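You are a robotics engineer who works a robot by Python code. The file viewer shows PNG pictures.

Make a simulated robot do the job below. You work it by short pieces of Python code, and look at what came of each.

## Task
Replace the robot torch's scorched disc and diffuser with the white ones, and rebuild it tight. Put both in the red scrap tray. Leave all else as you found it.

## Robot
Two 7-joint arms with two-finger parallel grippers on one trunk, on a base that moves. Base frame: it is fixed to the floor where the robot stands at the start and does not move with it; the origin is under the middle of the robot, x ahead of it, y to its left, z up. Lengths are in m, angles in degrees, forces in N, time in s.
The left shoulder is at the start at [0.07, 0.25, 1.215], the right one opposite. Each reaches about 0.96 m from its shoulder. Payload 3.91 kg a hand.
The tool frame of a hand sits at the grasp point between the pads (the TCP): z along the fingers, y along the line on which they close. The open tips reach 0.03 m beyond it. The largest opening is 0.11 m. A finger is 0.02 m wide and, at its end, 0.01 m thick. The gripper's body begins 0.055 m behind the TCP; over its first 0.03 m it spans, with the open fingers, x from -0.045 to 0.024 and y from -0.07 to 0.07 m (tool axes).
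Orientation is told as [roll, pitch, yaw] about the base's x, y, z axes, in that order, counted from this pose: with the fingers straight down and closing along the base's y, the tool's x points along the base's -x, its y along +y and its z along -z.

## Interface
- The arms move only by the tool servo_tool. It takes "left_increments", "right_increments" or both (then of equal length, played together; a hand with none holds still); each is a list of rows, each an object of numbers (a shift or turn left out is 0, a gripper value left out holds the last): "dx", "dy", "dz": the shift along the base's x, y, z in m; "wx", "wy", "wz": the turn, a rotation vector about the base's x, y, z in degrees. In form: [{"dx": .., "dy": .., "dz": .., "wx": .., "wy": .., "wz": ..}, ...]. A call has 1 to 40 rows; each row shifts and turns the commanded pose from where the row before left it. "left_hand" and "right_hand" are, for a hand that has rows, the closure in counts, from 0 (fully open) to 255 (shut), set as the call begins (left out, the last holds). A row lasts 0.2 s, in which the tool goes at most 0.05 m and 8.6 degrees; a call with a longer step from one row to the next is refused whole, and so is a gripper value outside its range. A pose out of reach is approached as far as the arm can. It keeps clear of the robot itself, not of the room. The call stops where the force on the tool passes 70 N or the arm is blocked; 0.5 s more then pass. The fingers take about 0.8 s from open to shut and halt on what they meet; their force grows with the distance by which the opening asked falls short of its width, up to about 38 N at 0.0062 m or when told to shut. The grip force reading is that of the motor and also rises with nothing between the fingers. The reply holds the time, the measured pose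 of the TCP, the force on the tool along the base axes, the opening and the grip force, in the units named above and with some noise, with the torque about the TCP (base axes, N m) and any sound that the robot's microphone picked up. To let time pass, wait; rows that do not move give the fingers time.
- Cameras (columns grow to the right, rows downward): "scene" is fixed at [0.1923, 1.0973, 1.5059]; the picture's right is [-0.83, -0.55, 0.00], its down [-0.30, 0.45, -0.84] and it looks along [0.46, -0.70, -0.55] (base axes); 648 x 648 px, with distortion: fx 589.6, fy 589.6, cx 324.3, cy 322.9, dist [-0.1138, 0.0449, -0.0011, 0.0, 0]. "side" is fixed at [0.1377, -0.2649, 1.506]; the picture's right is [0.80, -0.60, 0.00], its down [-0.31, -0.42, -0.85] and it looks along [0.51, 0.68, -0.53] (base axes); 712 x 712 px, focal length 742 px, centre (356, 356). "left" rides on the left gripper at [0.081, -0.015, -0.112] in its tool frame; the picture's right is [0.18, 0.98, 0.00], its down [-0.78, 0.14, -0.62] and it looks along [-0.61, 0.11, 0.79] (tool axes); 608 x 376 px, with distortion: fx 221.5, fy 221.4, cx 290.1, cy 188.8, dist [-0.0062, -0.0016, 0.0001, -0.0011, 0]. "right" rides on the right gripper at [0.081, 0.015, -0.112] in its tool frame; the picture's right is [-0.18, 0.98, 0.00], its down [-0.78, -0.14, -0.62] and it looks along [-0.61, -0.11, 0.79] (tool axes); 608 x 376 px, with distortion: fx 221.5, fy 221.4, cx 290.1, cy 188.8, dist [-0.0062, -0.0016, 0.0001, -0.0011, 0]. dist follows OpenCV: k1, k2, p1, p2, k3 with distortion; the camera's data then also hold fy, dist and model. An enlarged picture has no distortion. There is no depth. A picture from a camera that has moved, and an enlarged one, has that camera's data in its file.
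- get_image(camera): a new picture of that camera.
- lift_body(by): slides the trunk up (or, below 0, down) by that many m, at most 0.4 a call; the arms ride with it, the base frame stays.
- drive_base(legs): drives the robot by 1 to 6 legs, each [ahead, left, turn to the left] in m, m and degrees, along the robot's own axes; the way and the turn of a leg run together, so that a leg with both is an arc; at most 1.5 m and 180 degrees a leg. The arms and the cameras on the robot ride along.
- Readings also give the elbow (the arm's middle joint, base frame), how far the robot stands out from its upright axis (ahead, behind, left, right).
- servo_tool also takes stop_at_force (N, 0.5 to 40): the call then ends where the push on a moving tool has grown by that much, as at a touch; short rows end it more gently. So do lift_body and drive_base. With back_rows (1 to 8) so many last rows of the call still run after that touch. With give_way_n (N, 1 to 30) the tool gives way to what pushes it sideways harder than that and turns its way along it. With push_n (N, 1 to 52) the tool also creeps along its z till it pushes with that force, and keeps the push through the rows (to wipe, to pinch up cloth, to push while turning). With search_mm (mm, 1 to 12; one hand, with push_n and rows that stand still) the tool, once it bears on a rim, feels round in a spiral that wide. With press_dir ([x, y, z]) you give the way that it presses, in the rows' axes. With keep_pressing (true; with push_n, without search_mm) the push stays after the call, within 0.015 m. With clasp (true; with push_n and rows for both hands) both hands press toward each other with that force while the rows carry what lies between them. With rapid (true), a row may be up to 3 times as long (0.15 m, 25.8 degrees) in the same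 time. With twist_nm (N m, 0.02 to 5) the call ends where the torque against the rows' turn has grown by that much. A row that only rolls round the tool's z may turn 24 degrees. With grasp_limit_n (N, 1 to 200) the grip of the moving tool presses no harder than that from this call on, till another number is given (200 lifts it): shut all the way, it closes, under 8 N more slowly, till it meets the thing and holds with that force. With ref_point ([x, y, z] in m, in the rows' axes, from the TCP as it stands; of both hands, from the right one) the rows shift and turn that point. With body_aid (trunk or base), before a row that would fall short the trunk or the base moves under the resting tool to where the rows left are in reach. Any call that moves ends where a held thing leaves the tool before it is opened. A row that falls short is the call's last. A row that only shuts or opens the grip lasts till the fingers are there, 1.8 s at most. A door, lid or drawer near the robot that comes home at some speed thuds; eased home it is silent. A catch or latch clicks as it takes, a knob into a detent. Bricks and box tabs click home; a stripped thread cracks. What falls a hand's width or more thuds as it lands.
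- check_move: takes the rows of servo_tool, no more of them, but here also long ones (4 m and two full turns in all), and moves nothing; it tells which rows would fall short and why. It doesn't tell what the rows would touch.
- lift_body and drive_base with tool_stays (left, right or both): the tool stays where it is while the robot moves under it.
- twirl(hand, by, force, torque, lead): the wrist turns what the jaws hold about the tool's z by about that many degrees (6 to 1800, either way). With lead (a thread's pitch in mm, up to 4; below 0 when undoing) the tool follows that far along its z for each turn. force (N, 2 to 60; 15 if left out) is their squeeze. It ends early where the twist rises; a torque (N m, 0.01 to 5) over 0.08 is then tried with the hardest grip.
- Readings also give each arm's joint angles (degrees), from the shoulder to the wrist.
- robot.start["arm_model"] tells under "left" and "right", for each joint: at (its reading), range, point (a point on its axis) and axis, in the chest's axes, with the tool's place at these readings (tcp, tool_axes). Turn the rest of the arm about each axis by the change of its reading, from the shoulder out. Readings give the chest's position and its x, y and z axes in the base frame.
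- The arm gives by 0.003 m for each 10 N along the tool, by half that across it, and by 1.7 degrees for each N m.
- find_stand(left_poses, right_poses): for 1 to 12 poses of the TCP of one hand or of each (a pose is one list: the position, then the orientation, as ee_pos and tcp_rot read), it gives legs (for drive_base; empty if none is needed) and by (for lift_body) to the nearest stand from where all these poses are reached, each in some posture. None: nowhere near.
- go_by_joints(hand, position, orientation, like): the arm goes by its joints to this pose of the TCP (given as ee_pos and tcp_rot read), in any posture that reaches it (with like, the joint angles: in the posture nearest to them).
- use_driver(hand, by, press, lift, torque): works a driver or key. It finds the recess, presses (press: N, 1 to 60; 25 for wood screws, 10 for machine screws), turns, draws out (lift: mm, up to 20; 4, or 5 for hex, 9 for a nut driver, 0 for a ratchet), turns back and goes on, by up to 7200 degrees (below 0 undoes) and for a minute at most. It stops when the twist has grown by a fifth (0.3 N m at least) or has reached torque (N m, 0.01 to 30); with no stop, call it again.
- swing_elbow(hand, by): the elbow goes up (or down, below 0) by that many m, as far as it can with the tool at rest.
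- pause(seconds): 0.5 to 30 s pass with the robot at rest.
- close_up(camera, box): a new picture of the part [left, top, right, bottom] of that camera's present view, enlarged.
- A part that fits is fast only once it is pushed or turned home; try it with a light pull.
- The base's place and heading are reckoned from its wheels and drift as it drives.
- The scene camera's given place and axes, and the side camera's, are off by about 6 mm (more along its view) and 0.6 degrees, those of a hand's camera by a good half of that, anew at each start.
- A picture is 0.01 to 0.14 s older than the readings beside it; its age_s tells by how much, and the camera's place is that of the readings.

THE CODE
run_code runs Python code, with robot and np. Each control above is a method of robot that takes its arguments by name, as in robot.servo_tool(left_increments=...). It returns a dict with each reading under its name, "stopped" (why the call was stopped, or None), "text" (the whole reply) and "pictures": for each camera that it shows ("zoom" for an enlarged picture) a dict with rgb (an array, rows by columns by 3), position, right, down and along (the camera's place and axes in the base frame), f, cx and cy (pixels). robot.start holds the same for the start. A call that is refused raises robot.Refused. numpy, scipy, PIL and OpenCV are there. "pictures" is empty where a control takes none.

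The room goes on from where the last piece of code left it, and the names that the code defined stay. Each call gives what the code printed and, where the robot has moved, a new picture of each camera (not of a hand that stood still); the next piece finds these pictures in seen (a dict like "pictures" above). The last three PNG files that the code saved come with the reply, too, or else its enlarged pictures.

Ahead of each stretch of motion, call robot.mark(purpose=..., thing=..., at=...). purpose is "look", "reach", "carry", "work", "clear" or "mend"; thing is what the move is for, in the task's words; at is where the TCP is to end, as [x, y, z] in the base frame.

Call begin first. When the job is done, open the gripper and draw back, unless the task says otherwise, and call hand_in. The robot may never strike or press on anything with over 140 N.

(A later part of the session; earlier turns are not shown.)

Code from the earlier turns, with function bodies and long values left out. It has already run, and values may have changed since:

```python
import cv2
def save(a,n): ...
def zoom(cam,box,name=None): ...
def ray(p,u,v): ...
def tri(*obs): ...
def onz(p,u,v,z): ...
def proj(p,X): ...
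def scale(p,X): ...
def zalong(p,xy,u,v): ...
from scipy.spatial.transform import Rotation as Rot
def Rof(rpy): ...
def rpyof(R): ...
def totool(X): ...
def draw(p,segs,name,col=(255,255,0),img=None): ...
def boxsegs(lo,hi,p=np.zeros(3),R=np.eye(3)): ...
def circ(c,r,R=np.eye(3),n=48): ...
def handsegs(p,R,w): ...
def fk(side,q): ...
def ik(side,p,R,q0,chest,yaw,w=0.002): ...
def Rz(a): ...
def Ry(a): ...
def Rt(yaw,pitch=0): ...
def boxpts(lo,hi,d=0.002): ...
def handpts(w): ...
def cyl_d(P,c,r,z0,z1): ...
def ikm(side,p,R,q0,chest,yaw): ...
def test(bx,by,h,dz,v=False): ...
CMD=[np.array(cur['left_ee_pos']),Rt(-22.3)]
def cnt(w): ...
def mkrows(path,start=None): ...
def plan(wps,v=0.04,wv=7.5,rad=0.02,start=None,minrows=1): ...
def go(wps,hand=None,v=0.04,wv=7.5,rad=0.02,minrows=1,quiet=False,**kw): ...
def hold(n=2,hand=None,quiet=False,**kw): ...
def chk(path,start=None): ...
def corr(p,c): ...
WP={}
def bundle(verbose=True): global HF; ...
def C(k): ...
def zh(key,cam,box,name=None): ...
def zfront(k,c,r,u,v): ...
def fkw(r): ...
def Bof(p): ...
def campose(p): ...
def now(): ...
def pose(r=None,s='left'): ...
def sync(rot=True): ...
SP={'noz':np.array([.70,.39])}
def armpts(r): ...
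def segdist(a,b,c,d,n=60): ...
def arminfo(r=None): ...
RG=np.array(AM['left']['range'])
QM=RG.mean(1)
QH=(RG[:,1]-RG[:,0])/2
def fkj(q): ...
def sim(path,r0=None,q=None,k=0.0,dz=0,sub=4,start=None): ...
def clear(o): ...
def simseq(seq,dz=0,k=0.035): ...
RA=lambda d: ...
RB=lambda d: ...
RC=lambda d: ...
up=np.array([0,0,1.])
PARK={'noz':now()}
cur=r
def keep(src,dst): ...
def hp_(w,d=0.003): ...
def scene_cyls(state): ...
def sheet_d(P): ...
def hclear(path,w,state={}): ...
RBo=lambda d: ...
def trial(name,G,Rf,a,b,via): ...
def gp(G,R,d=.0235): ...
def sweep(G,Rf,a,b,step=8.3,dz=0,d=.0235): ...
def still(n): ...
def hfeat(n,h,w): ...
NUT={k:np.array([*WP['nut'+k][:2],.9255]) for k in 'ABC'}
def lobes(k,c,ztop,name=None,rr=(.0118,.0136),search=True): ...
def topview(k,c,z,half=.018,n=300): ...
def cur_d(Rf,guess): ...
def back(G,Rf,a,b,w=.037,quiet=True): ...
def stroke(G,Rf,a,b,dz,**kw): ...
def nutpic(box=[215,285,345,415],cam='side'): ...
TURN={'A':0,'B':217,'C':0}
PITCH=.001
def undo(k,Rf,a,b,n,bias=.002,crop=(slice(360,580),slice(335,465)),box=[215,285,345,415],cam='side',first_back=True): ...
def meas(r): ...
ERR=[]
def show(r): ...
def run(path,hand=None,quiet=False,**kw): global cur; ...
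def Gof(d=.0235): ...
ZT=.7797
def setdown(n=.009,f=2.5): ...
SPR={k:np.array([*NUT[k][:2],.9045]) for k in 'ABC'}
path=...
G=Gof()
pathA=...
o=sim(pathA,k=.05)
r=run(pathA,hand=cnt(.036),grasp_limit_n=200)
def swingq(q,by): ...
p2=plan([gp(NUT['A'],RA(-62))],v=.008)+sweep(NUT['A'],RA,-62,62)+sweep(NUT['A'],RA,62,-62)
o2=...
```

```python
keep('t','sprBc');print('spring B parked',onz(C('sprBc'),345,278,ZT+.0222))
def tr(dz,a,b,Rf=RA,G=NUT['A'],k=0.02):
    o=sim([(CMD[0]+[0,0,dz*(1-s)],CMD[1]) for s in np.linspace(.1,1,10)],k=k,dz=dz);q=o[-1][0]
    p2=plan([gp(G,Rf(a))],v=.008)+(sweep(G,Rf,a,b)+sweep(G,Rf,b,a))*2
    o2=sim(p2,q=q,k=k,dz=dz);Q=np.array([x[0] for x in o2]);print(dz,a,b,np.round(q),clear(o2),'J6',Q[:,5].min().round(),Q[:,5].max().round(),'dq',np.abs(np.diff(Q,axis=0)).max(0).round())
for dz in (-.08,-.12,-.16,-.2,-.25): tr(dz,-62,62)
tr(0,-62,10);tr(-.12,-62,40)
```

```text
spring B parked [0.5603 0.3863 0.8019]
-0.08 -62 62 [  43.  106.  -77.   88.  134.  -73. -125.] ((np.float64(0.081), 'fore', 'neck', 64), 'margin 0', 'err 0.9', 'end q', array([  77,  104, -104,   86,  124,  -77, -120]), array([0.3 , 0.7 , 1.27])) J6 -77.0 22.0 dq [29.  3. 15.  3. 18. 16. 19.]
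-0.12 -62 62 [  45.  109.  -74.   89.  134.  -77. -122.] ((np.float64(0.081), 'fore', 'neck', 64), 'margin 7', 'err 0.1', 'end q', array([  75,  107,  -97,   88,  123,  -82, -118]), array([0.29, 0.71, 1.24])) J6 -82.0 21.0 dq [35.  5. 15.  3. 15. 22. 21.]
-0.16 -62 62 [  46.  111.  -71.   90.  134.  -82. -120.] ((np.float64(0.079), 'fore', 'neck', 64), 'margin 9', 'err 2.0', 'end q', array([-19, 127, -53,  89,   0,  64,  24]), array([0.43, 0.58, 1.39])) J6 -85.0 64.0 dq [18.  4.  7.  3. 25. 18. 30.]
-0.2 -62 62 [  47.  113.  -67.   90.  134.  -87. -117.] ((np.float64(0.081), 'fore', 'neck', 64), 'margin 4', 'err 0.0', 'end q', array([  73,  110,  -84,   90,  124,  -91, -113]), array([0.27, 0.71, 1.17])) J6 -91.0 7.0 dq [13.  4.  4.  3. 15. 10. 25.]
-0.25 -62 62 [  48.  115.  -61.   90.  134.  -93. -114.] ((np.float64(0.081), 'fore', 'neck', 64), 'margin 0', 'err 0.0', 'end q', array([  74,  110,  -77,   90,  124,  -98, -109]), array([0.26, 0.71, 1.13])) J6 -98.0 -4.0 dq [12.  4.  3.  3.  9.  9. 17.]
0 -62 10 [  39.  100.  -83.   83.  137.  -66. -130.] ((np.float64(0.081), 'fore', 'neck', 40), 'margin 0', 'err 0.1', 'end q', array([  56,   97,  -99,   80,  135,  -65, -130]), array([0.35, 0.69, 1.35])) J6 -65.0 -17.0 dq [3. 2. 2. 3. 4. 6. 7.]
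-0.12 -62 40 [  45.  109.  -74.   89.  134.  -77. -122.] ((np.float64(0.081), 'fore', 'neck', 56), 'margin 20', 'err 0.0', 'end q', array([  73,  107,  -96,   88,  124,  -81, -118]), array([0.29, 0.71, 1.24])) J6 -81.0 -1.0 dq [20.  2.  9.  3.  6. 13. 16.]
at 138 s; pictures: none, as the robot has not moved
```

```python
for pt in (-30,-35):
    for d in (-65,-70,-75,-80,-85):
        Rf=lambda d:Rt(-51+d,pt)
        P,Q=gp(NUT['A'],Rf(d));H=handpts(.036)
        print(pt,d,{k:round(min(cyl_d(v@Q.T+P,c,rr,z0,z1) for n,c,rr,z0,z1 in scene_cyls({'skip':'AB'}))*1000,1) for k,v in H.items()},round(min(sheet_d(v@Q.T+P) for v in H.values()),3))
tr(0,-75,5);tr(0,-75,5,k=0);tr(0,-75,10);tr(0,-75,15)
tr(0,-80,10,Rf=lambda d:Rt(-51+d,-35))
```

```text
-30 -65 {'fing': np.float64(10.2), 'body': np.float64(7.6), 'ring': np.float64(51.8), 'brk': np.float64(117.6), 'cam': np.float64(147.3)} 0.187
-30 -70 {'fing': np.float64(9.8), 'body': np.float64(3.7), 'ring': np.float64(49.0), 'brk': np.float64(114.5), 'cam': np.float64(143.9)} 0.185
-30 -75 {'fing': np.float64(9.1), 'body': np.float64(-0.1), 'ring': np.float64(46.2), 'brk': np.float64(111.1), 'cam': np.float64(140.2)} 0.178
-30 -80 {'fing': np.float64(8.4), 'body': np.float64(-3.7), 'ring': np.float64(43.2), 'brk': np.float64(107.5), 'cam': np.float64(136.4)} 0.168
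-30 -85 {'fing': np.float64(7.7), 'body': np.float64(-6.8), 'ring': np.float64(40.1), 'brk': np.float64(103.8), 'cam': np.float64(132.5)} 0.158
-35 -65 {'fing': np.float64(10.2), 'body': np.float64(15.5), 'ring': np.float64(59.3), 'brk': np.float64(125.7), 'cam': np.float64(154.4)} 0.182
-35 -70 {'fing': np.float64(9.9), 'body': np.float64(11.6), 'ring': np.float64(56.3), 'brk': np.float64(122.4), 'cam': np.float64(150.9)} 0.18
-35 -75 {'fing': np.float64(9.0), 'body': np.float64(7.6), 'ring': np.float64(53.2), 'brk': np.float64(118.9), 'cam': np.float64(146.0)} 0.169
-35 -80 {'fing': np.float64(8.2), 'body': np.float64(3.6), 'ring': np.float64(49.9), 'brk': np.float64(115.3), 'cam': np.float64(139.1)} 0.158
-35 -85 {'fing': np.float64(7.5), 'body': np.float64(-0.3), 'ring': np.float64(46.5), 'brk': np.float64(111.5), 'cam': np.float64(132.1)} 0.148
0 -75 5 [  39.  100.  -83.   83.  137.  -66. -130.] ((np.float64(0.073), 'fore', 'neck', 44), 'margin 0', 'err 0.3', 'end q', array([  51,   95,  -93,   78,  130,  -70, -138]), array([0.37, 0.68, 1.34])) J6 -70.0 -21.0 dq [2. 2. 2. 3. 4. 6. 6.]
0 -75 5 [  40.  100.  -83.   83.  137.  -66. -130.] ((np.float64(0.073), 'fore', 'neck', 44), 'margin 0', 'err 0.9', 'end q', array([  43,   95,  -86,   78,  130,  -70, -139]), array([0.37, 0.68, 1.35])) J6 -70.0 -21.0 dq [2. 1. 2. 3. 4. 6. 6.]
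0 -75 10 [  39.  100.  -83.   83.  137.  -66. -130.] ((np.float64(0.073), 'fore', 'neck', 48), 'margin 0', 'err 0.2', 'end q', array([  54,   95,  -96,   79,  129,  -71, -138]), array([0.37, 0.69, 1.34])) J6 -71.0 -17.0 dq [3. 2. 2. 3. 4. 6. 6.]
0 -75 15 [  39.  100.  -83.   83.  137.  -66. -130.] ((np.float64(0.073), 'fore', 'neck', 48), 'margin 0', 'err 0.3', 'end q', array([  57,   95,  -98,   79,  129,  -71, -138]), array([0.37, 0.69, 1.34])) J6 -71.0 -13.0 dq [4. 2. 2. 3. 5. 7. 7.]
0 -80 10 [  39.  100.  -83.   83.  137.  -66. -130.] ((np.float64(0.078), 'fore', 'neck', 49), 'margin 0', 'err 5.6', 'end q', array([  63,   92, -104,   73,  131,  -78, -144]), array([0.38, 0.68, 1.33])) J6 -78.0 -19.0 dq [8. 2. 7. 3. 5. 7. 7.]
at 138 s; pictures: none, as the robot has not moved
```

```python
CMD[0]=CMD[0]+[.0006,.0008,.0003]
r=go([gp(NUT['A'],RA(-67))],v=.008)
zh('t2','left',[210,70,380,190],'a.png');zh('t','scene',[215,365,335,485],'b.png');_=zh('t3','side',[190,270,320,400],'c.png')
print(proj(C('t2'),WP['nutA']))
```

```text
t 139.4 pos [0.5979 0.6215 0.9467] rpy [   0.1  -30.2 -118. ] err [ 0.2 -0.9  0.8] [-0.2  0.   0.1] F [0.1, -0.7, 0.6] T [0.01, 0.0, 0.02] w 0.0351 g 0.1
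[[298.1515 291.0211]]
at 139 s; pictures: scene, left, side, a.png, b.png, c.png
```

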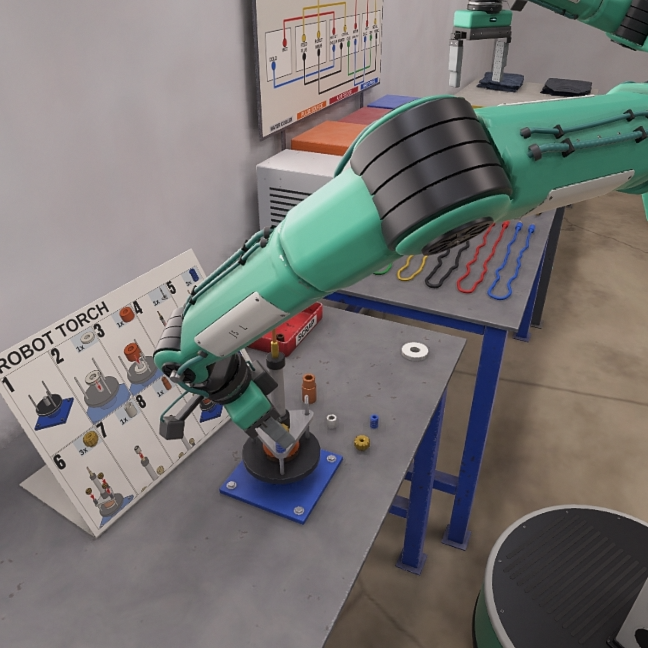

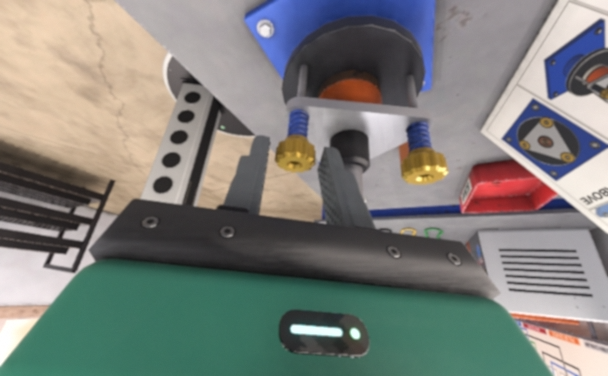

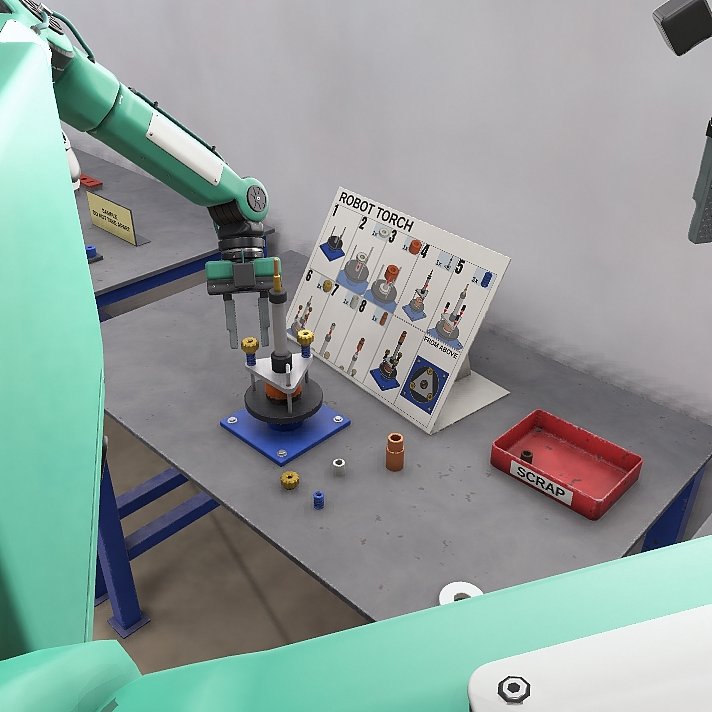

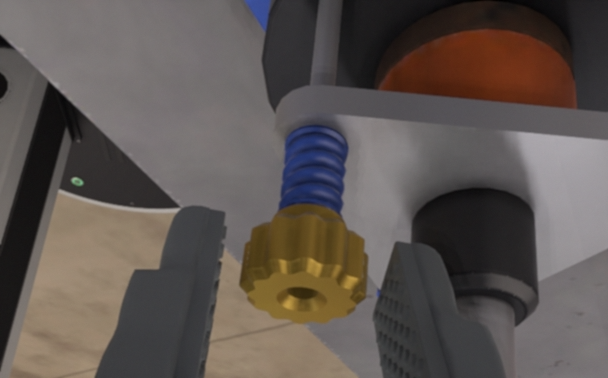

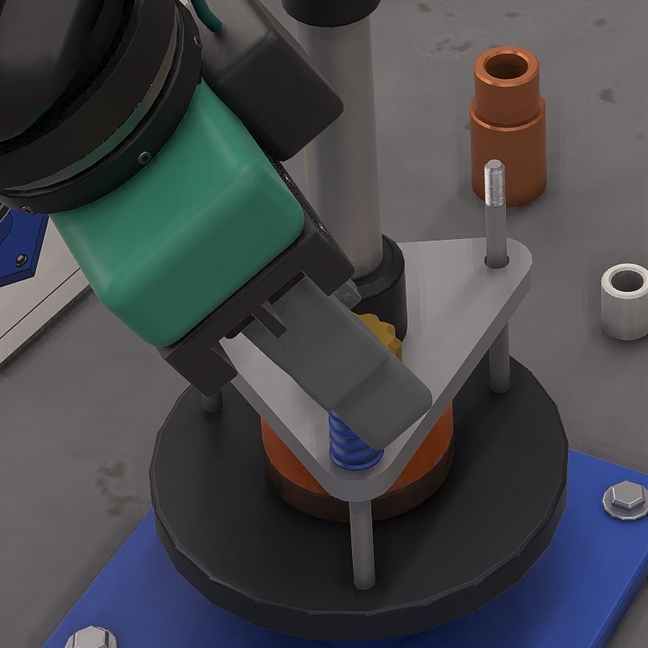

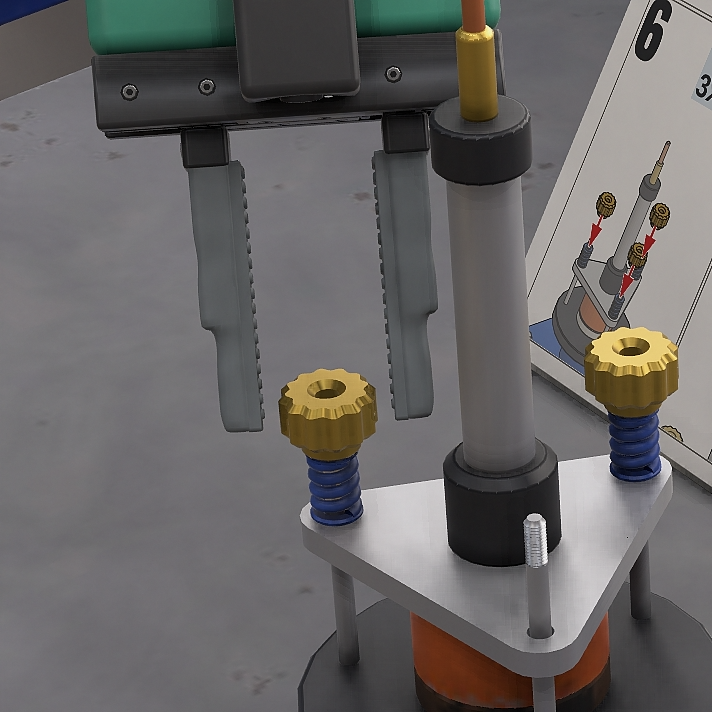

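```python
keep('t3','hAs');keep('t2','hAl')
robot.mark(purpose="work",thing="front left thumb nut",at=list(map(float,gp(NUT['A'],RA(13))[0])))
print(lobes('hAs',NUT['A'],.9309))
r=run(still(3)+sweep(NUT['A'],RA,-67,13,step=6.7,dz=.0002)+[gp(NUT['A']+up*.0002,RA(13))]*2,hand=255,twist_nm=.9);arminfo()
TURN['A']=60
zh('t2','left',[210,70,380,190],'a.png');_=zh('t3','side',[190,270,320,400],'c.png');print(lobes('t3',NUT['A'],.931))
```

```text
(9.9, np.float64(67.7), array([0.4, 0.4]))
t 143.3 pos [0.585  0.6178 0.9477] rpy [  0.2 -30.5 -38.2] err [ 2.1 -1.5  1.6] [-0.2 -0.5 -0.1] F [3.2, -2.8, 3.2] T [-0.03, -0.07, -0.03] w 0.0241 g 37.7
q [52.1, 110.5, -105.3, 102.9, 147.6, -16.4, -76.7] elbow [0.2802, 0.7027, 1.4056] chest z 1.3332 forearm-neck 0.163
(3.6, np.float64(28.9), array([ 1.6, -1.6]))
at 143 s; pictures: scene, left, side, a.png, c.png
```

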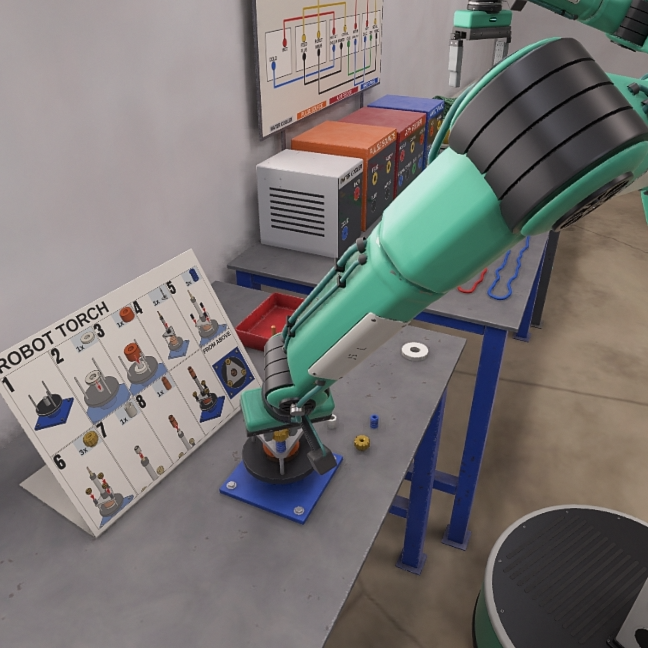

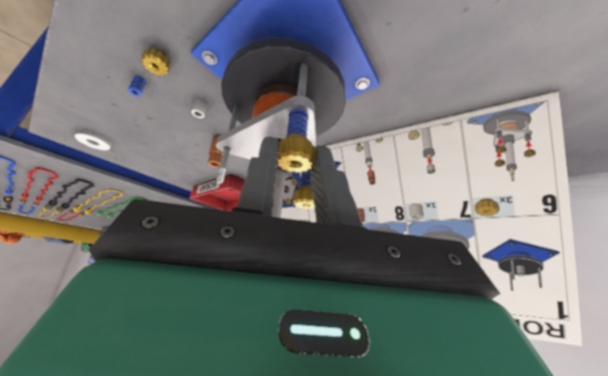

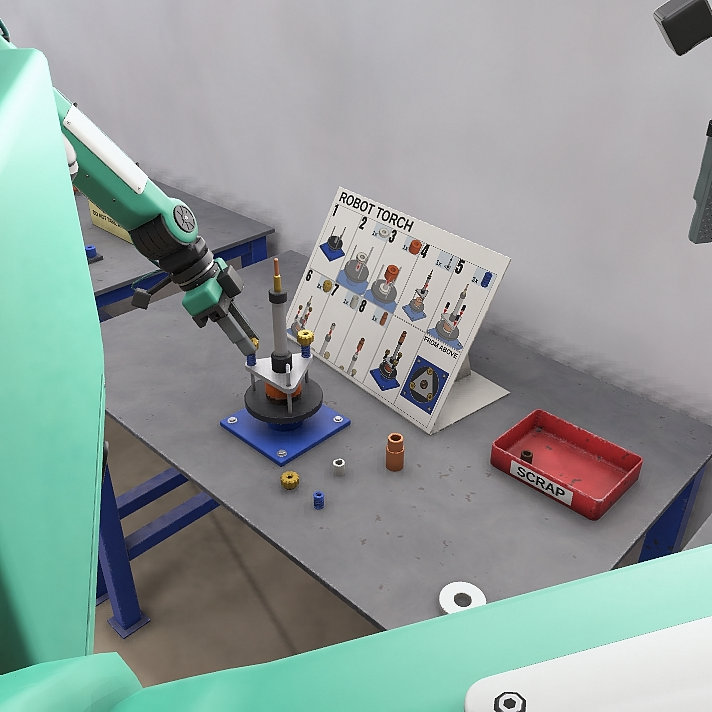

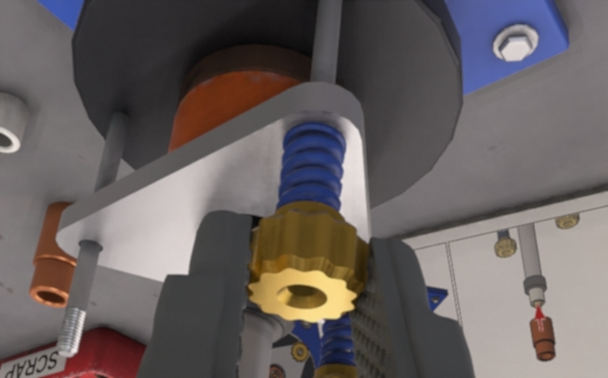

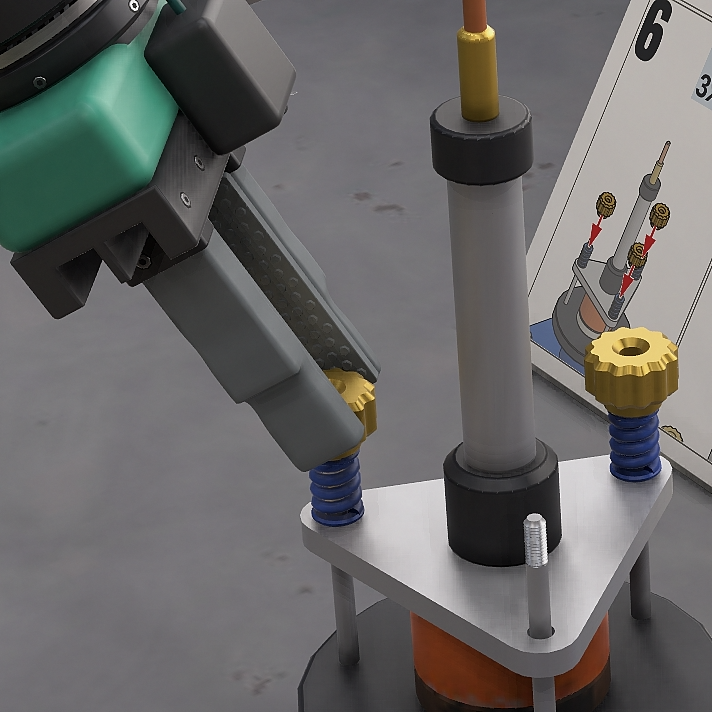

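```python
def undo(k,Rf,a,b,n,bias=.0022,crop=(slice(360,580),slice(335,465)),box=[215,285,345,415],cam='side',check_from=900):
    ims=[]
    for i in range(n):
        G=NUT[k]+up*PITCH*TURN[k]/360
        back(G,Rf,b,a)
        test=TURN[k]+b-a>=check_from;dz=PITCH*(b-a)/360+(bias if test else .0004)
        r=run(still(2)+sweep(G,Rf,a,b,dz=dz)+[gp(G+up*dz,Rf(b))]*(2 if test else 0),hand=255,twist_nm=.6,quiet=True)
        TURN[k]+=b-a;print('turned',TURN[k],'t',r['t'],'F',r['left_contact_force'],'T',r['left_ft_torque'],'w',r['left_gripper_width'],'err',np.round(ERR[-1][0]*1000,1),'q',np.round(r['left_joint angles']))
        ims.append(cv2.resize(nutpic(box,cam)[crop],None,fx=2,fy=2,interpolation=cv2.INTER_CUBIC))
        if r['stopped'] or (test and r['left_contact_force'][2]>-1.8) or 'heard' in r['text']: break
    save(np.hstack(ims[-5:]),'b.png')
undo('A',RA,-67,13,6,crop=(slice(340,540),slice(270,400)),box=[190,270,320,400])
```

```text
turned 140 t 149.9 F [2.4, 0.2, -2.7] T [0.02, -0.06, 0.0] w 0.0247 err [ 0.9 -1.1 -0.6] q [  54.  111. -106.  103.  144.  -17.  -74.]
turned 220 t 156.3 F [-1.1, -0.5, -0.3] T [0.01, -0.01, -0.07] w 0.0259 err [-0.  -0.   0.4] q [  54.  111. -107.  103.  144.  -17.  -74.]
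turned 300 t 162.7 F [1.4, -3.6, 0.2] T [0.02, -0.05, -0.01] w 0.0255 err [ 1.8 -1.3  0.1] q [  56.  111. -107.  103.  142.  -17.  -72.]
turned 380 t 168.8 F [1.5, -1.7, -0.8] T [0.0, -0.05, -0.03] w 0.0244 err [-0.  -0.3  0.5] q [  56.  111. -107.  103.  141.  -18.  -71.]
turned 460 t 174.8 F [-1.2, -0.2, 0.1] T [0.16, -0.16, -0.02] w 0.0241 err [-0.3  0.   2.5] q [  56.  112. -107.  103.  140.  -18.  -70.]
turned 540 t 180.9 F [-2.5, -0.4, -0.6] T [0.19, 0.06, -0.06] w 0.0254 err [0.5 0.1 2.6] q [  56.  112. -107.  104.  140.  -18.  -70.]
at 181 s; pictures: scene, side, b.png
```

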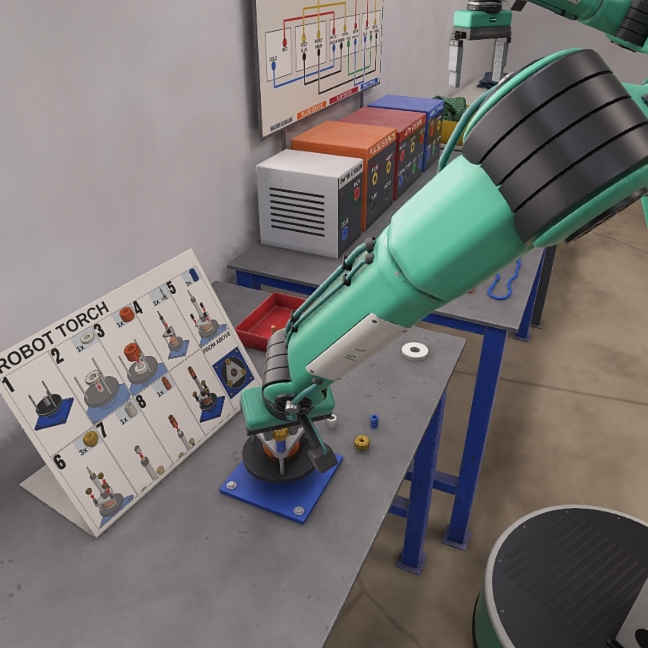

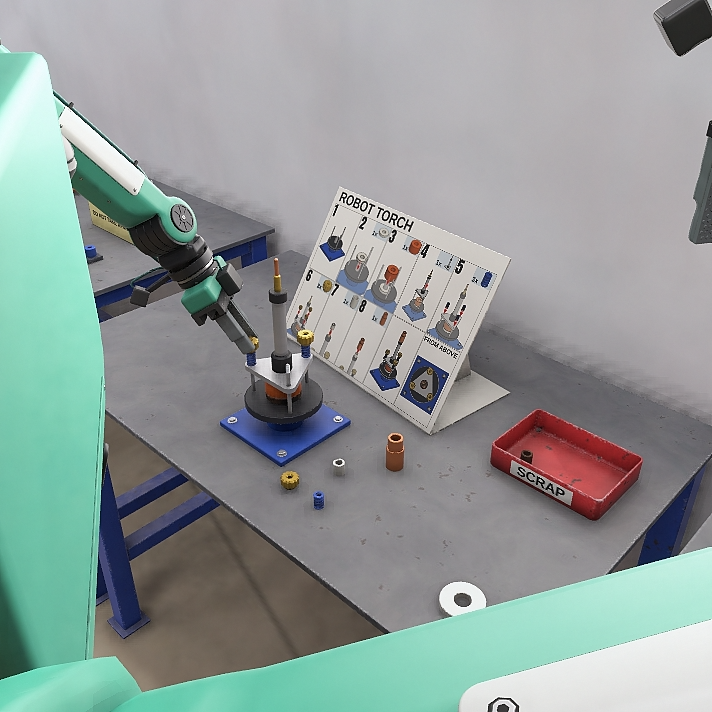

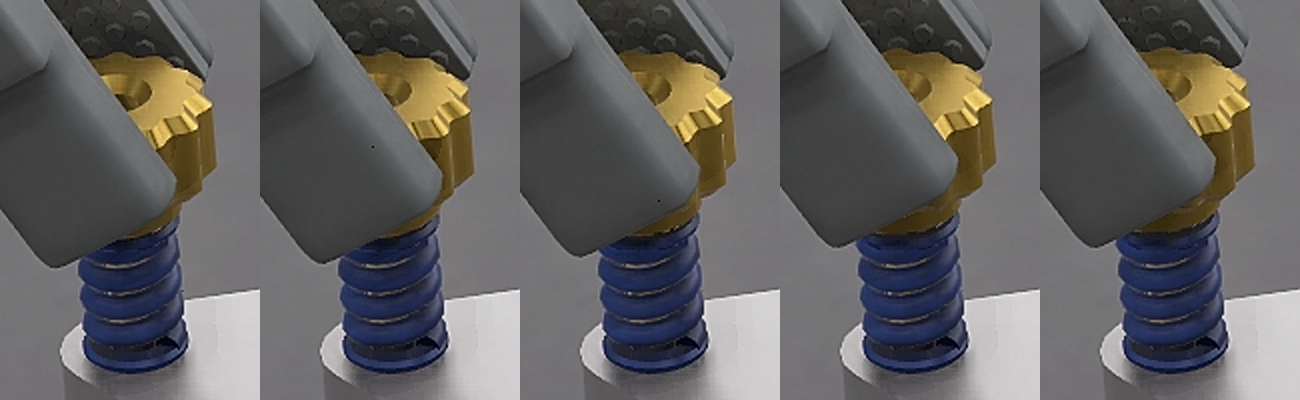

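```python
print([np.round(e[0]*1000,1).tolist() for e in ERR[-12::2]])
def trim(g=.5):
    CMD[0]=CMD[0]+g*ERR[-1][0]
def back(G,Rf,a,b,w=.037,quiet=True):
    r=run(still(2)+sweep(G,Rf,a,b),hand=cnt(w),quiet=quiet);trim(.35);return r
def undo(k,Rf,a,b,n,bias=.0022,crop=(slice(360,580),slice(335,465)),box=[215,285,345,415],cam='side',check_from=900):
    ims=[]
    for i in range(n):
        G=NUT[k]+up*PITCH*TURN[k]/360
        back(G,Rf,b,a);e0=ERR[-1][0]
        test=TURN[k]+b-a>=check_from;dz=PITCH*(b-a)/360+(bias if test else .0004)
        r=run([gp(G,Rf(a))]*2+sweep(G,Rf,a,b,dz=dz)+[gp(G+up*dz,Rf(b))]*(2 if test else 0),hand=255,twist_nm=.6,quiet=True)
        TURN[k]+=b-a;print('turned',TURN[k],'t',r['t'],'F',r['left_contact_force'],'T',r['left_ft_torque'],'w',r['left_gripper_width'],'err',np.round(e0*1000,1),np.round(ERR[-1][0]*1000,1),'q',np.round(r['left_joint angles']))
        ims.append(cv2.resize(nutpic(box,cam)[crop],None,fx=2,fy=2,interpolation=cv2.INTER_CUBIC))
        if r['stopped'] or (test and r['left_contact_force'][2]>-1.8) or 'heard' in r['text']: break
    save(np.hstack(ims[-5:]),'b.png')
CMD[0]=CMD[0]+up*.0015
undo('A',RA,-67,13,9,crop=(slice(340,540),slice(270,400)),box=[190,270,320,400],check_from=1000)
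```

```text
[[-0.2, -0.6, 0.2], [1.0, -0.1, -0.0], [-0.9, -0.9, 1.4], [1.2, 0.5, 1.5], [0.3, 0.1, 2.8], [1.4, 0.7, 2.3]]
turned 620 t 187.1 F [2.7, -1.1, 2.0] T [-0.02, -0.09, 0.05] w 0.026 err [ 0.4 -0.1  1.8] [ 1.  -1.7  0.6] q [  58.  112. -109.  103.  138.  -18.  -69.]
turned 700 t 193.6 F [1.5, -3.6, -2.4] T [0.08, -0.09, -0.04] w 0.0255 err [-0.9 -0.7  0.1] [ 1.1 -0.2  0.8] q [  61.  112. -111.  103.  136.  -18.  -67.]
turned 780 t 199.7 F [2.2, -0.2, 2.0] T [0.05, -0.02, 0.03] w 0.0241 err [ 0.7 -0.4  0.9] [ 0.  -0.9  0.9] q [  60.  112. -109.  103.  137.  -19.  -67.]
turned 860 t 205.7 F [-1.9, 0.5, 0.9] T [0.0, 0.0, 0.03] w 0.0245 err [0.1 0.6 0.2] [-0.1 -0.7  1.1] q [  60.  112. -109.  103.  134.  -19.  -66.]
turned 940 t 211.8 F [1.5, -2.5, -0.1] T [0.16, -0.14, -0.03] w 0.0256 err [ 0.3 -0.3  0.7] [ 1.  -0.8  1.2] q [  62.  112. -111.  103.  134.  -20.  -65.]
turned 1020 t 218.1 F [-2.4, -0.8, -2.6] T [0.07, -0.04, -0.02] w 0.0259 err [-0.3  0.2  2.2] [ 1.3 -0.6  0.3] q [  62.  112. -110.  103.  133.  -20.  -64.]
turned 1100 t 224.2 F [0.8, -0.3, -0.6] T [-0.02, 0.0, 0.01] w 0.0255 err [0.3 0.5 0.1] [ 0.4 -0.9 -1.1] q [  63.  112. -111.  103.  131.  -20.  -63.]
at 224 s; pictures: scene, side, b.png
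```

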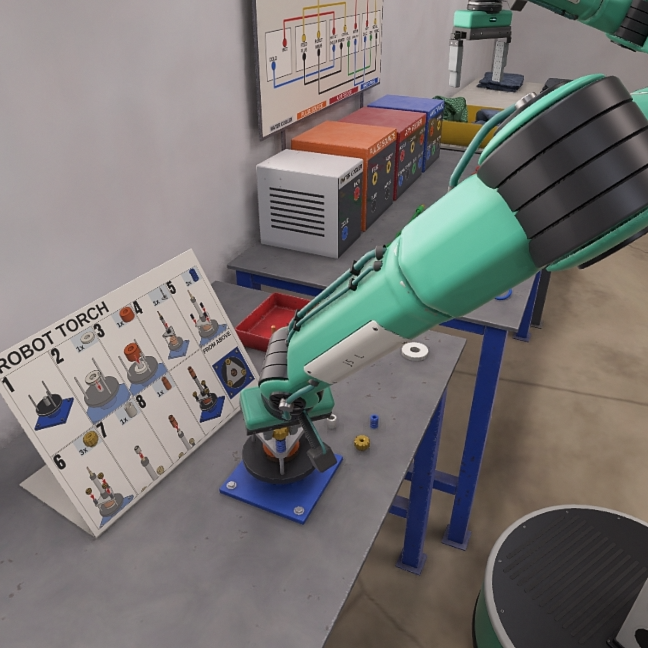

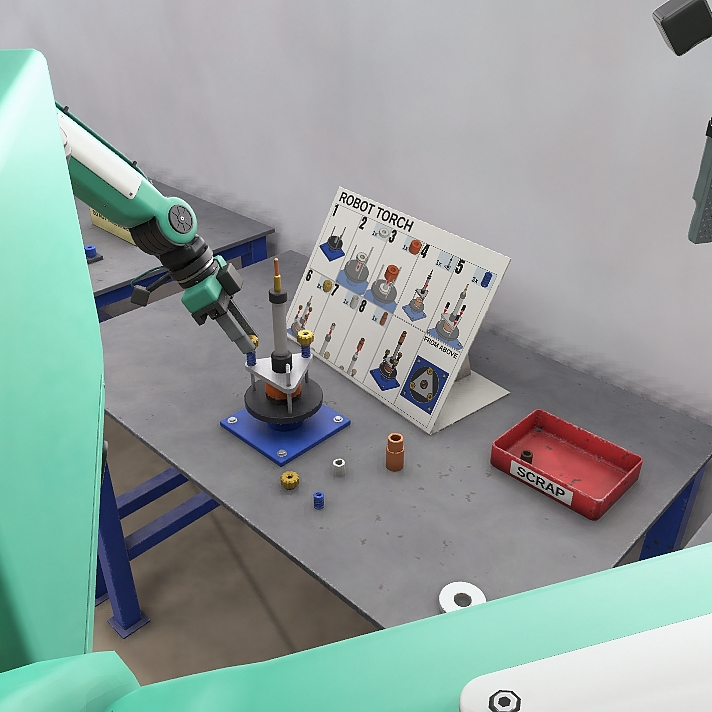

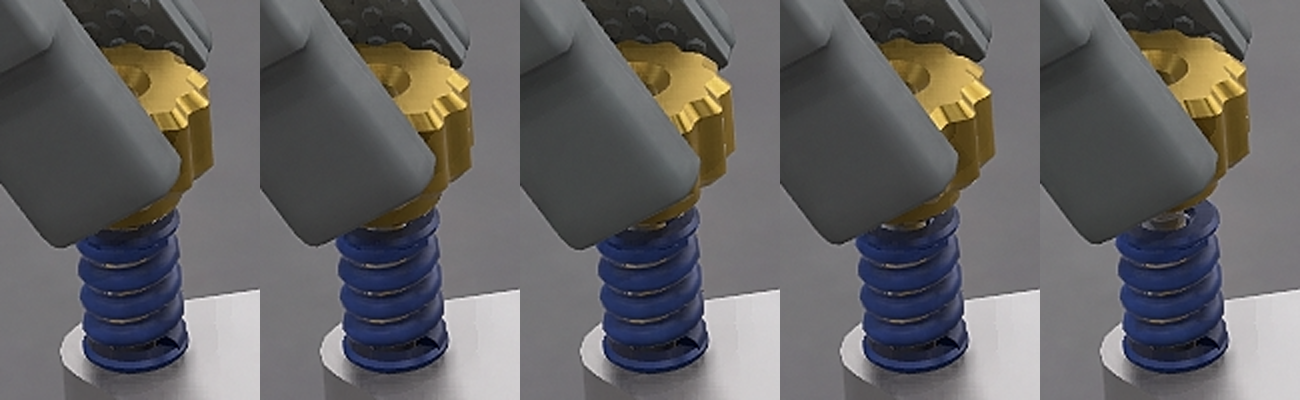

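```python
G=Gof();print(G);Ro=RA(13)
SP['nutA']=np.array([.55,.725]);SP['sprA']=np.array([.495,.685])
path=[gp(G+up*.006,Ro)]+plan([gp(G+up*.034,Ro),gp([.56,.70,.93],Ro),gp([*SP['nutA'],.87],Ro),gp([*SP['nutA'],ZT+.0135+.005],Ro)],v=.035,rad=.010,start=gp(G+up*.006,Ro))
print(np.array([p+R@[0,0,.0235] for p,R in path[:4]]));chk(path);print(clear(sim(path,k=.02)),hclear(path,.026,{'skip':'AB'}))
robot.mark(purpose="carry",thing="front left thumb nut",at=list(map(float,path[-1][0])))
r=run(path);arminfo()
r=setdown()
PARK['nutA']=(CMD[0].copy(),CMD[1].copy());print(Gof())
zh('t2','left',[210,70,380,190],'a.png');_=zh('t3','side',[160,320,280,440],'c.png')
```

```text
[0.5922 0.6121 0.9308]
[[0.5922 0.6121 0.9368]
 [0.5922 0.6121 0.9545]
 [0.5853 0.631  0.9573]
 [0.5738 0.6622 0.9449]]
every row is in reach
((np.float64(0.102), 'fore', 'neck', 0), 'margin 0', 'err 64.4', 'end q', array([ 115,  119, -147,   74,  132,  -36,  -87]), array([0.21, 0.7 , 1.24])) (0.0276, 'fing', 'neck', 0.0)
t 226.9 pos [0.5406 0.7325 0.8188] rpy [ -0.2 -30.  -38.1] err [-0.1  0.3  0.3] [-0.1  0.1 -0.2] F [-0.2, 1.5, -0.7] T [-0.02, 0.0, -0.02] w 0.0255 g 37.8
q [125.4, 129.5, -145.9, 73.8, 108.7, -47.1, -77.5] elbow [0.1706, 0.675, 1.1786] chest z 1.3344 forearm-neck 0.272
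t 228.2 pos [0.5403 0.7319 0.8142] rpy [ -0.1 -30.  -38.1] err [-0.4 -0.3  0. ] [-0.1  0.  -0.2] F [-1.4, -0.4, 1.4] T [-0.05, -0.01, 0.02] w 0.0255 g 38.0
    ["stopped in row 4 (left hand): the force on the tool changed by as much as was asked; the commanded pose now lies on the row's line, as far along as the tool got"]
[0.55   0.725  0.7938]
at 228 s; pictures: scene, left, side, a.png, c.png
```

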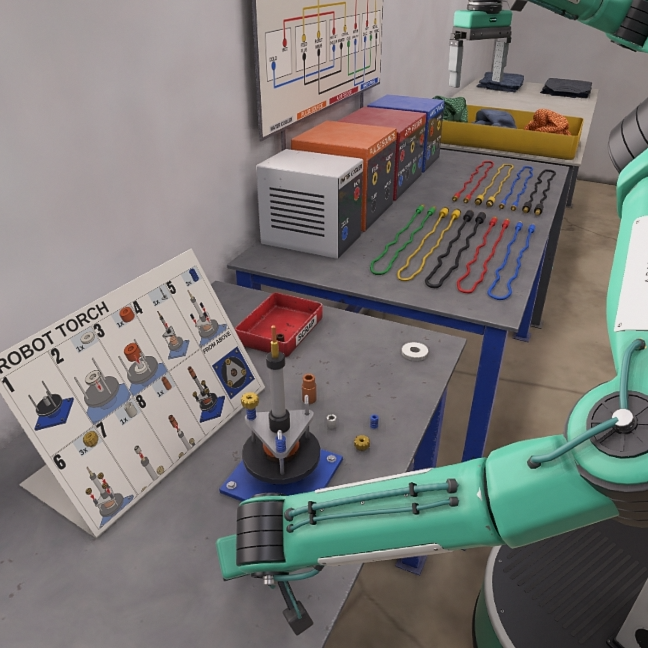

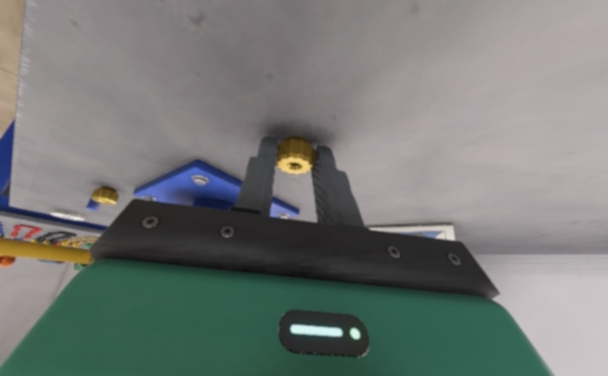

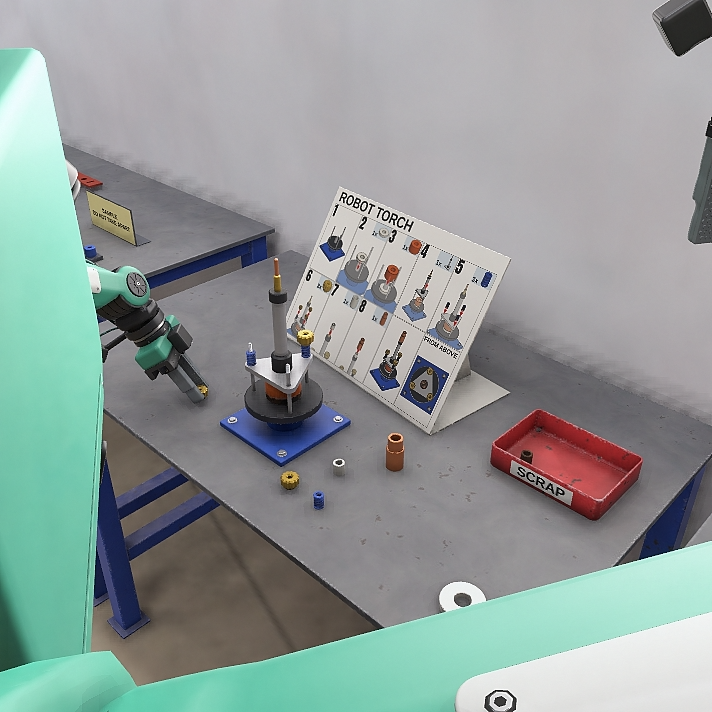

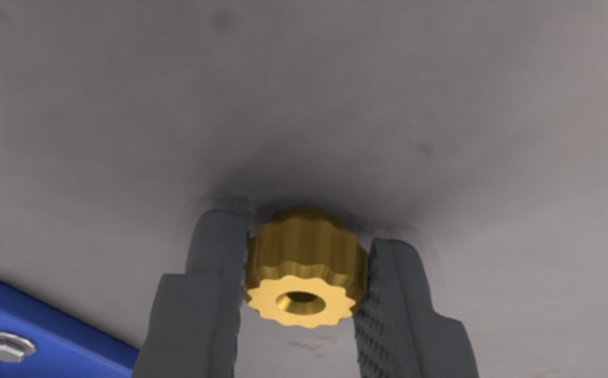

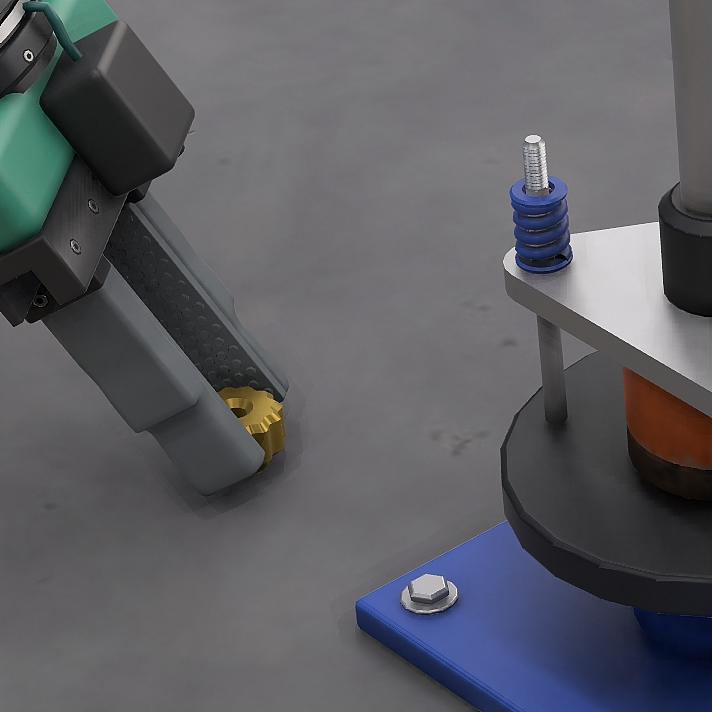

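```python
def sim(path,r0=None,q=None,k=0.01,dz=0,sub=3,start=None):
    r0=r0 or cur;q=np.array(r0['left_joint angles'] if q is None else q,float);Cx=np.array(r0['chest axes']).T;c=np.array(r0['chest position'])+[0,0,dz];out=[]
    prev=start or (Cx@fkj(q)[0]+c,Cx@fkj(q)[1])
    for P,Q in path:
        w=Rot.from_matrix(Q@prev[1].T).as_rotvec()
        for s in np.arange(1,sub+1)/sub:
            tp=Cx.T@(prev[0]+(P-prev[0])*s-c);tR=Cx.T@Rot.from_rotvec(w*s).as_matrix()@prev[1]
            for it in range(3):
                p,R,pts,J=fkj(q);e=np.r_[tp-p,Rot.from_matrix(tR@R.T).as_rotvec()];J=J.copy()
                for _ in range(3):
                    Ji=J.T@np.linalg.inv(J@J.T+1e-4*np.eye(6));dq=Ji@e
                    if it==0: dq+=((np.eye(7)-Ji@J)@(-k*np.radians(q-QM))/sub)*(np.abs(J).sum(0)>0)
                    bad=np.abs(q+np.degrees(dq)-QM)>QH-1
                    bad&=(np.sign(dq)==np.sign(q-QM))
                    if not bad.any(): break
                    J[:,bad]=0
                q=np.clip(q+np.degrees(dq),RG[:,0],RG[:,1])
        prev=(P,Q);p,R,pts,J=fkj(q);out.append((q.copy(),pts@Cx.T+c,np.linalg.norm(Cx@p+c-P)))
    return out
G=Gof();Rs=RA(-25)
path=still(2)+plan([gp(G+up*.05,Ro),gp([.565,.675,.945],RA(-10)),gp(SPR['A']+up*.045,Rs),gp(SPR['A']+up*.012,Rs)],v=.035,rad=.012)
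path+=plan([gp(SPR['A'],Rs)],start=path[-1],v=.006);chk(path)
print(clear(sim(path)),hclear(path,.034,{'skip':'AB'}))
robot.mark(purpose="reach",thing="front left spring",at=list(map(float,path[-1][0])))
r=run(path,hand=cnt(.034));arminfo()
zh('t2','left',[210,70,380,190],'a.png');_=zh('t3','side',[160,320,280,440],'c.png')
for spot in ([.497,.57],[.495,.685]):
    p2=plan([gp(SPR['A']+up*.05,Rs),gp([*spot,.90],Rs),gp([*spot,.795],Rs)]);print(spot,clear(sim(p2)),hclear(p2,.03,{'skip':'AB'}))
```

```text
every row is in reach
((np.float64(0.093), 'fore', 'neck', 14), 'margin 1', 'err 0.1', 'end q', array([ 119,  118, -139,   88,  109,  -64,  -89]), array([0.23, 0.7 , 1.23])) (0.0178, 'fing', 'collar', 14.0)
t 231.8 pos [0.5902 0.6231 0.9252] rpy [  0.  -30.  -76.2] err [ 0.9 -0.4  0.4] [-0.  -0.  -0.2] F [-0.6, -0.3, 0.6] T [-0.06, 0.01, 0.02] w 0.0337 g 0.0
q [118.1, 118.3, -137.6, 88.4, 109.3, -63.6, -89.4] elbow [0.2243, 0.6968, 1.237] chest z 1.3306 forearm-neck 0.156
[0.497, 0.57] ((np.float64(0.096), 'fore', 'neck', 0), 'margin 1', 'err 0.0', 'end q', array([ 131,  140, -146,   93,   89,  -67,  -92]), array([0.13, 0.64, 1.12])) (0.0195, 'fing', 'collar', 0.0)
[0.495, 0.685] ((np.float64(0.096), 'fore', 'neck', 0), 'margin 1', 'err 0.0', 'end q', array([ 128,  130, -145,   73,  105,  -67, -109]), array([0.17, 0.67, 1.16])) (0.02, 'fing', 'collar', 0.0)
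at 232 s; pictures: scene, left, side, a.png, c.png
```

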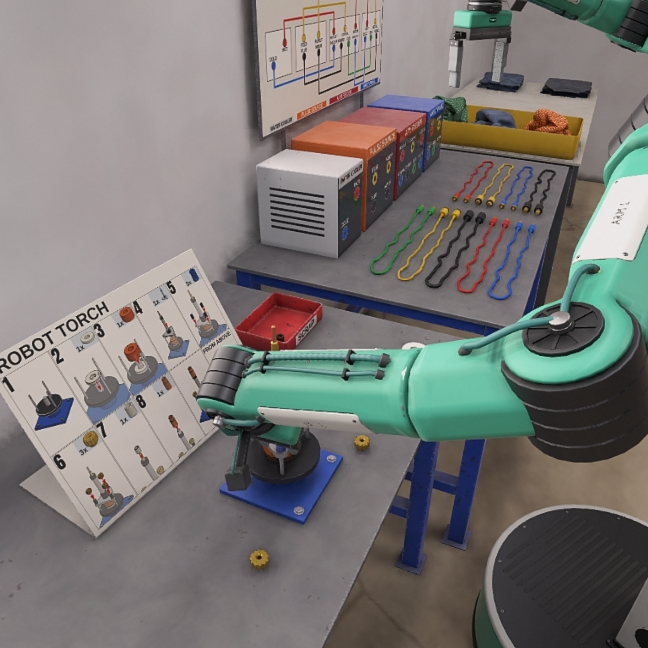

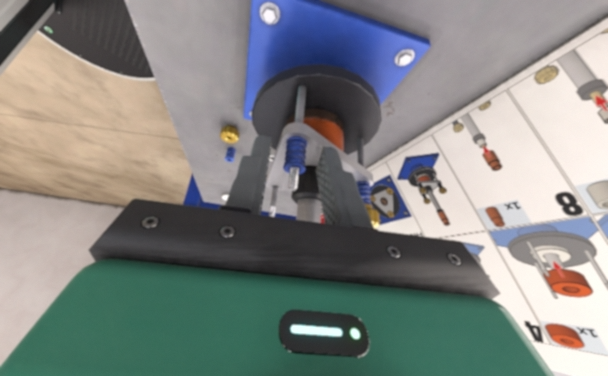

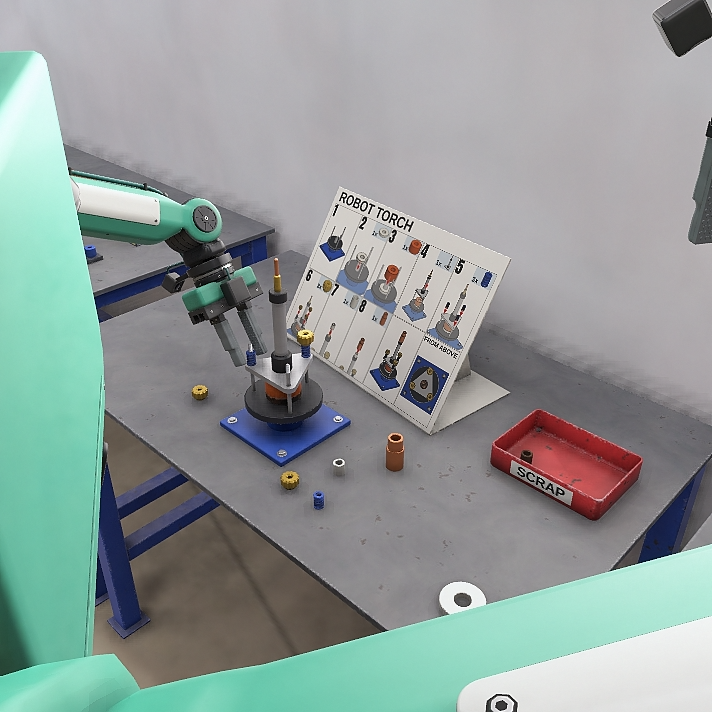

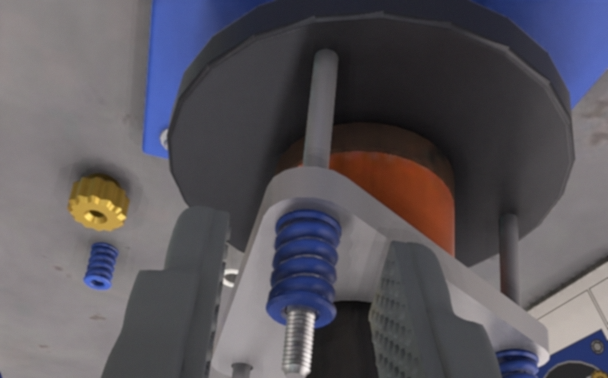

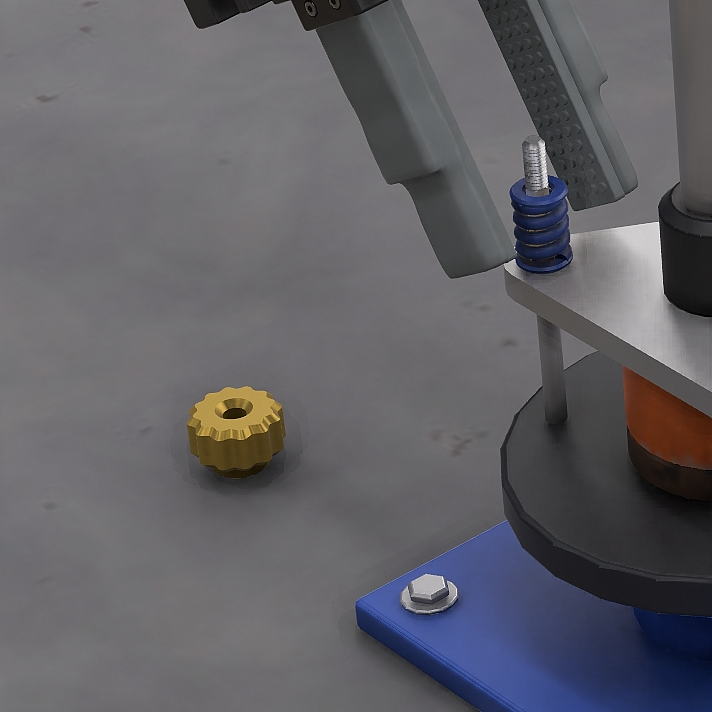

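```python
keep('t3','nutAs');print('nut A parked',onz(C('nutAs'),235,408,ZT+.0187))
r=hold(3,hand=255,grasp_limit_n=18)
G=Gof()
robot.mark(purpose="carry",thing="front left spring",at=list(map(float,gp([*SP['sprA'],.795],Rs)[0])))
r=go([gp(G+up*.042,Rs)],v=.012)
zh('t2','left',[210,70,380,190],'a.png');keep('t2','sprA_ref');zh('t3','side',[190,290,310,410],'b.png');keep('t3','sprA_refs')
G=Gof()
path=plan([gp(G+[-.008,.008,.008],Rs),gp([*SP['sprA']+[.01,-.008],.90],Rs),gp([*SP['sprA'],.85],Rs),gp([*SP['sprA'],ZT+.0145+.005],Rs)],v=.035,rad=.012);chk(path)
r=run(path);r=setdown(f=2);arminfo()
PARK['sprA']=(CMD[0].copy(),CMD[1].copy());print(Gof())
_=zh('t2','left',[210,70,380,190],'c.png')
```

```text
nut A parked [0.55   0.7263 0.7984]
t 233.7 pos [0.59   0.623  0.9252] rpy [ -0.1 -30.  -76. ] err [ 0.6 -0.5  0.4] [ 0.   0.1 -0.1] F [0.8, 0.4, -0.1] T [0.04, 0.0, -0.01] w 0.0136 g 18.3
t 235.0 pos [0.5886 0.6238 0.9671] rpy [ -0.2 -29.9 -75.9] err [-0.7  0.4  0.3] [ 0.   0.2 -0. ] F [0.7, 0.5, -0.9] T [-0.01, 0.01, 0.01] w 0.0136 g 18.4
every row is in reach
t 237.1 pos [0.4921 0.696  0.8204] rpy [ -0.2 -30.  -76. ] err [-0.1 -0.4  0.9] [-0.1  0.1 -0.1] F [0.3, 0.5, -1.1] T [0.03, 0.02, 0.01] w 0.0136 g 18.4
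t 238.5 pos [0.4917 0.6958 0.8148] rpy [ -0.2 -30.  -76. ] err [-0.5 -0.6 -0. ] [ 0.   0.1 -0.1] F [-0.7, -0.3, 1.2] T [0.0, 0.0, 0.02] w 0.0136 g 18.0
    ["stopped in row 5 (left hand): the force on the tool changed by as much as was asked; the commanded pose now lies on the row's line, as far along as the tool got"]
q [127.3, 130.1, -145.8, 73.7, 105.2, -66.7, -108.9] elbow [0.1717, 0.6686, 1.1672] chest z 1.3305 forearm-neck 0.265
[0.495  0.685  0.7944]
at 238 s; pictures: scene, left, side, a.png, b.png, c.png
```

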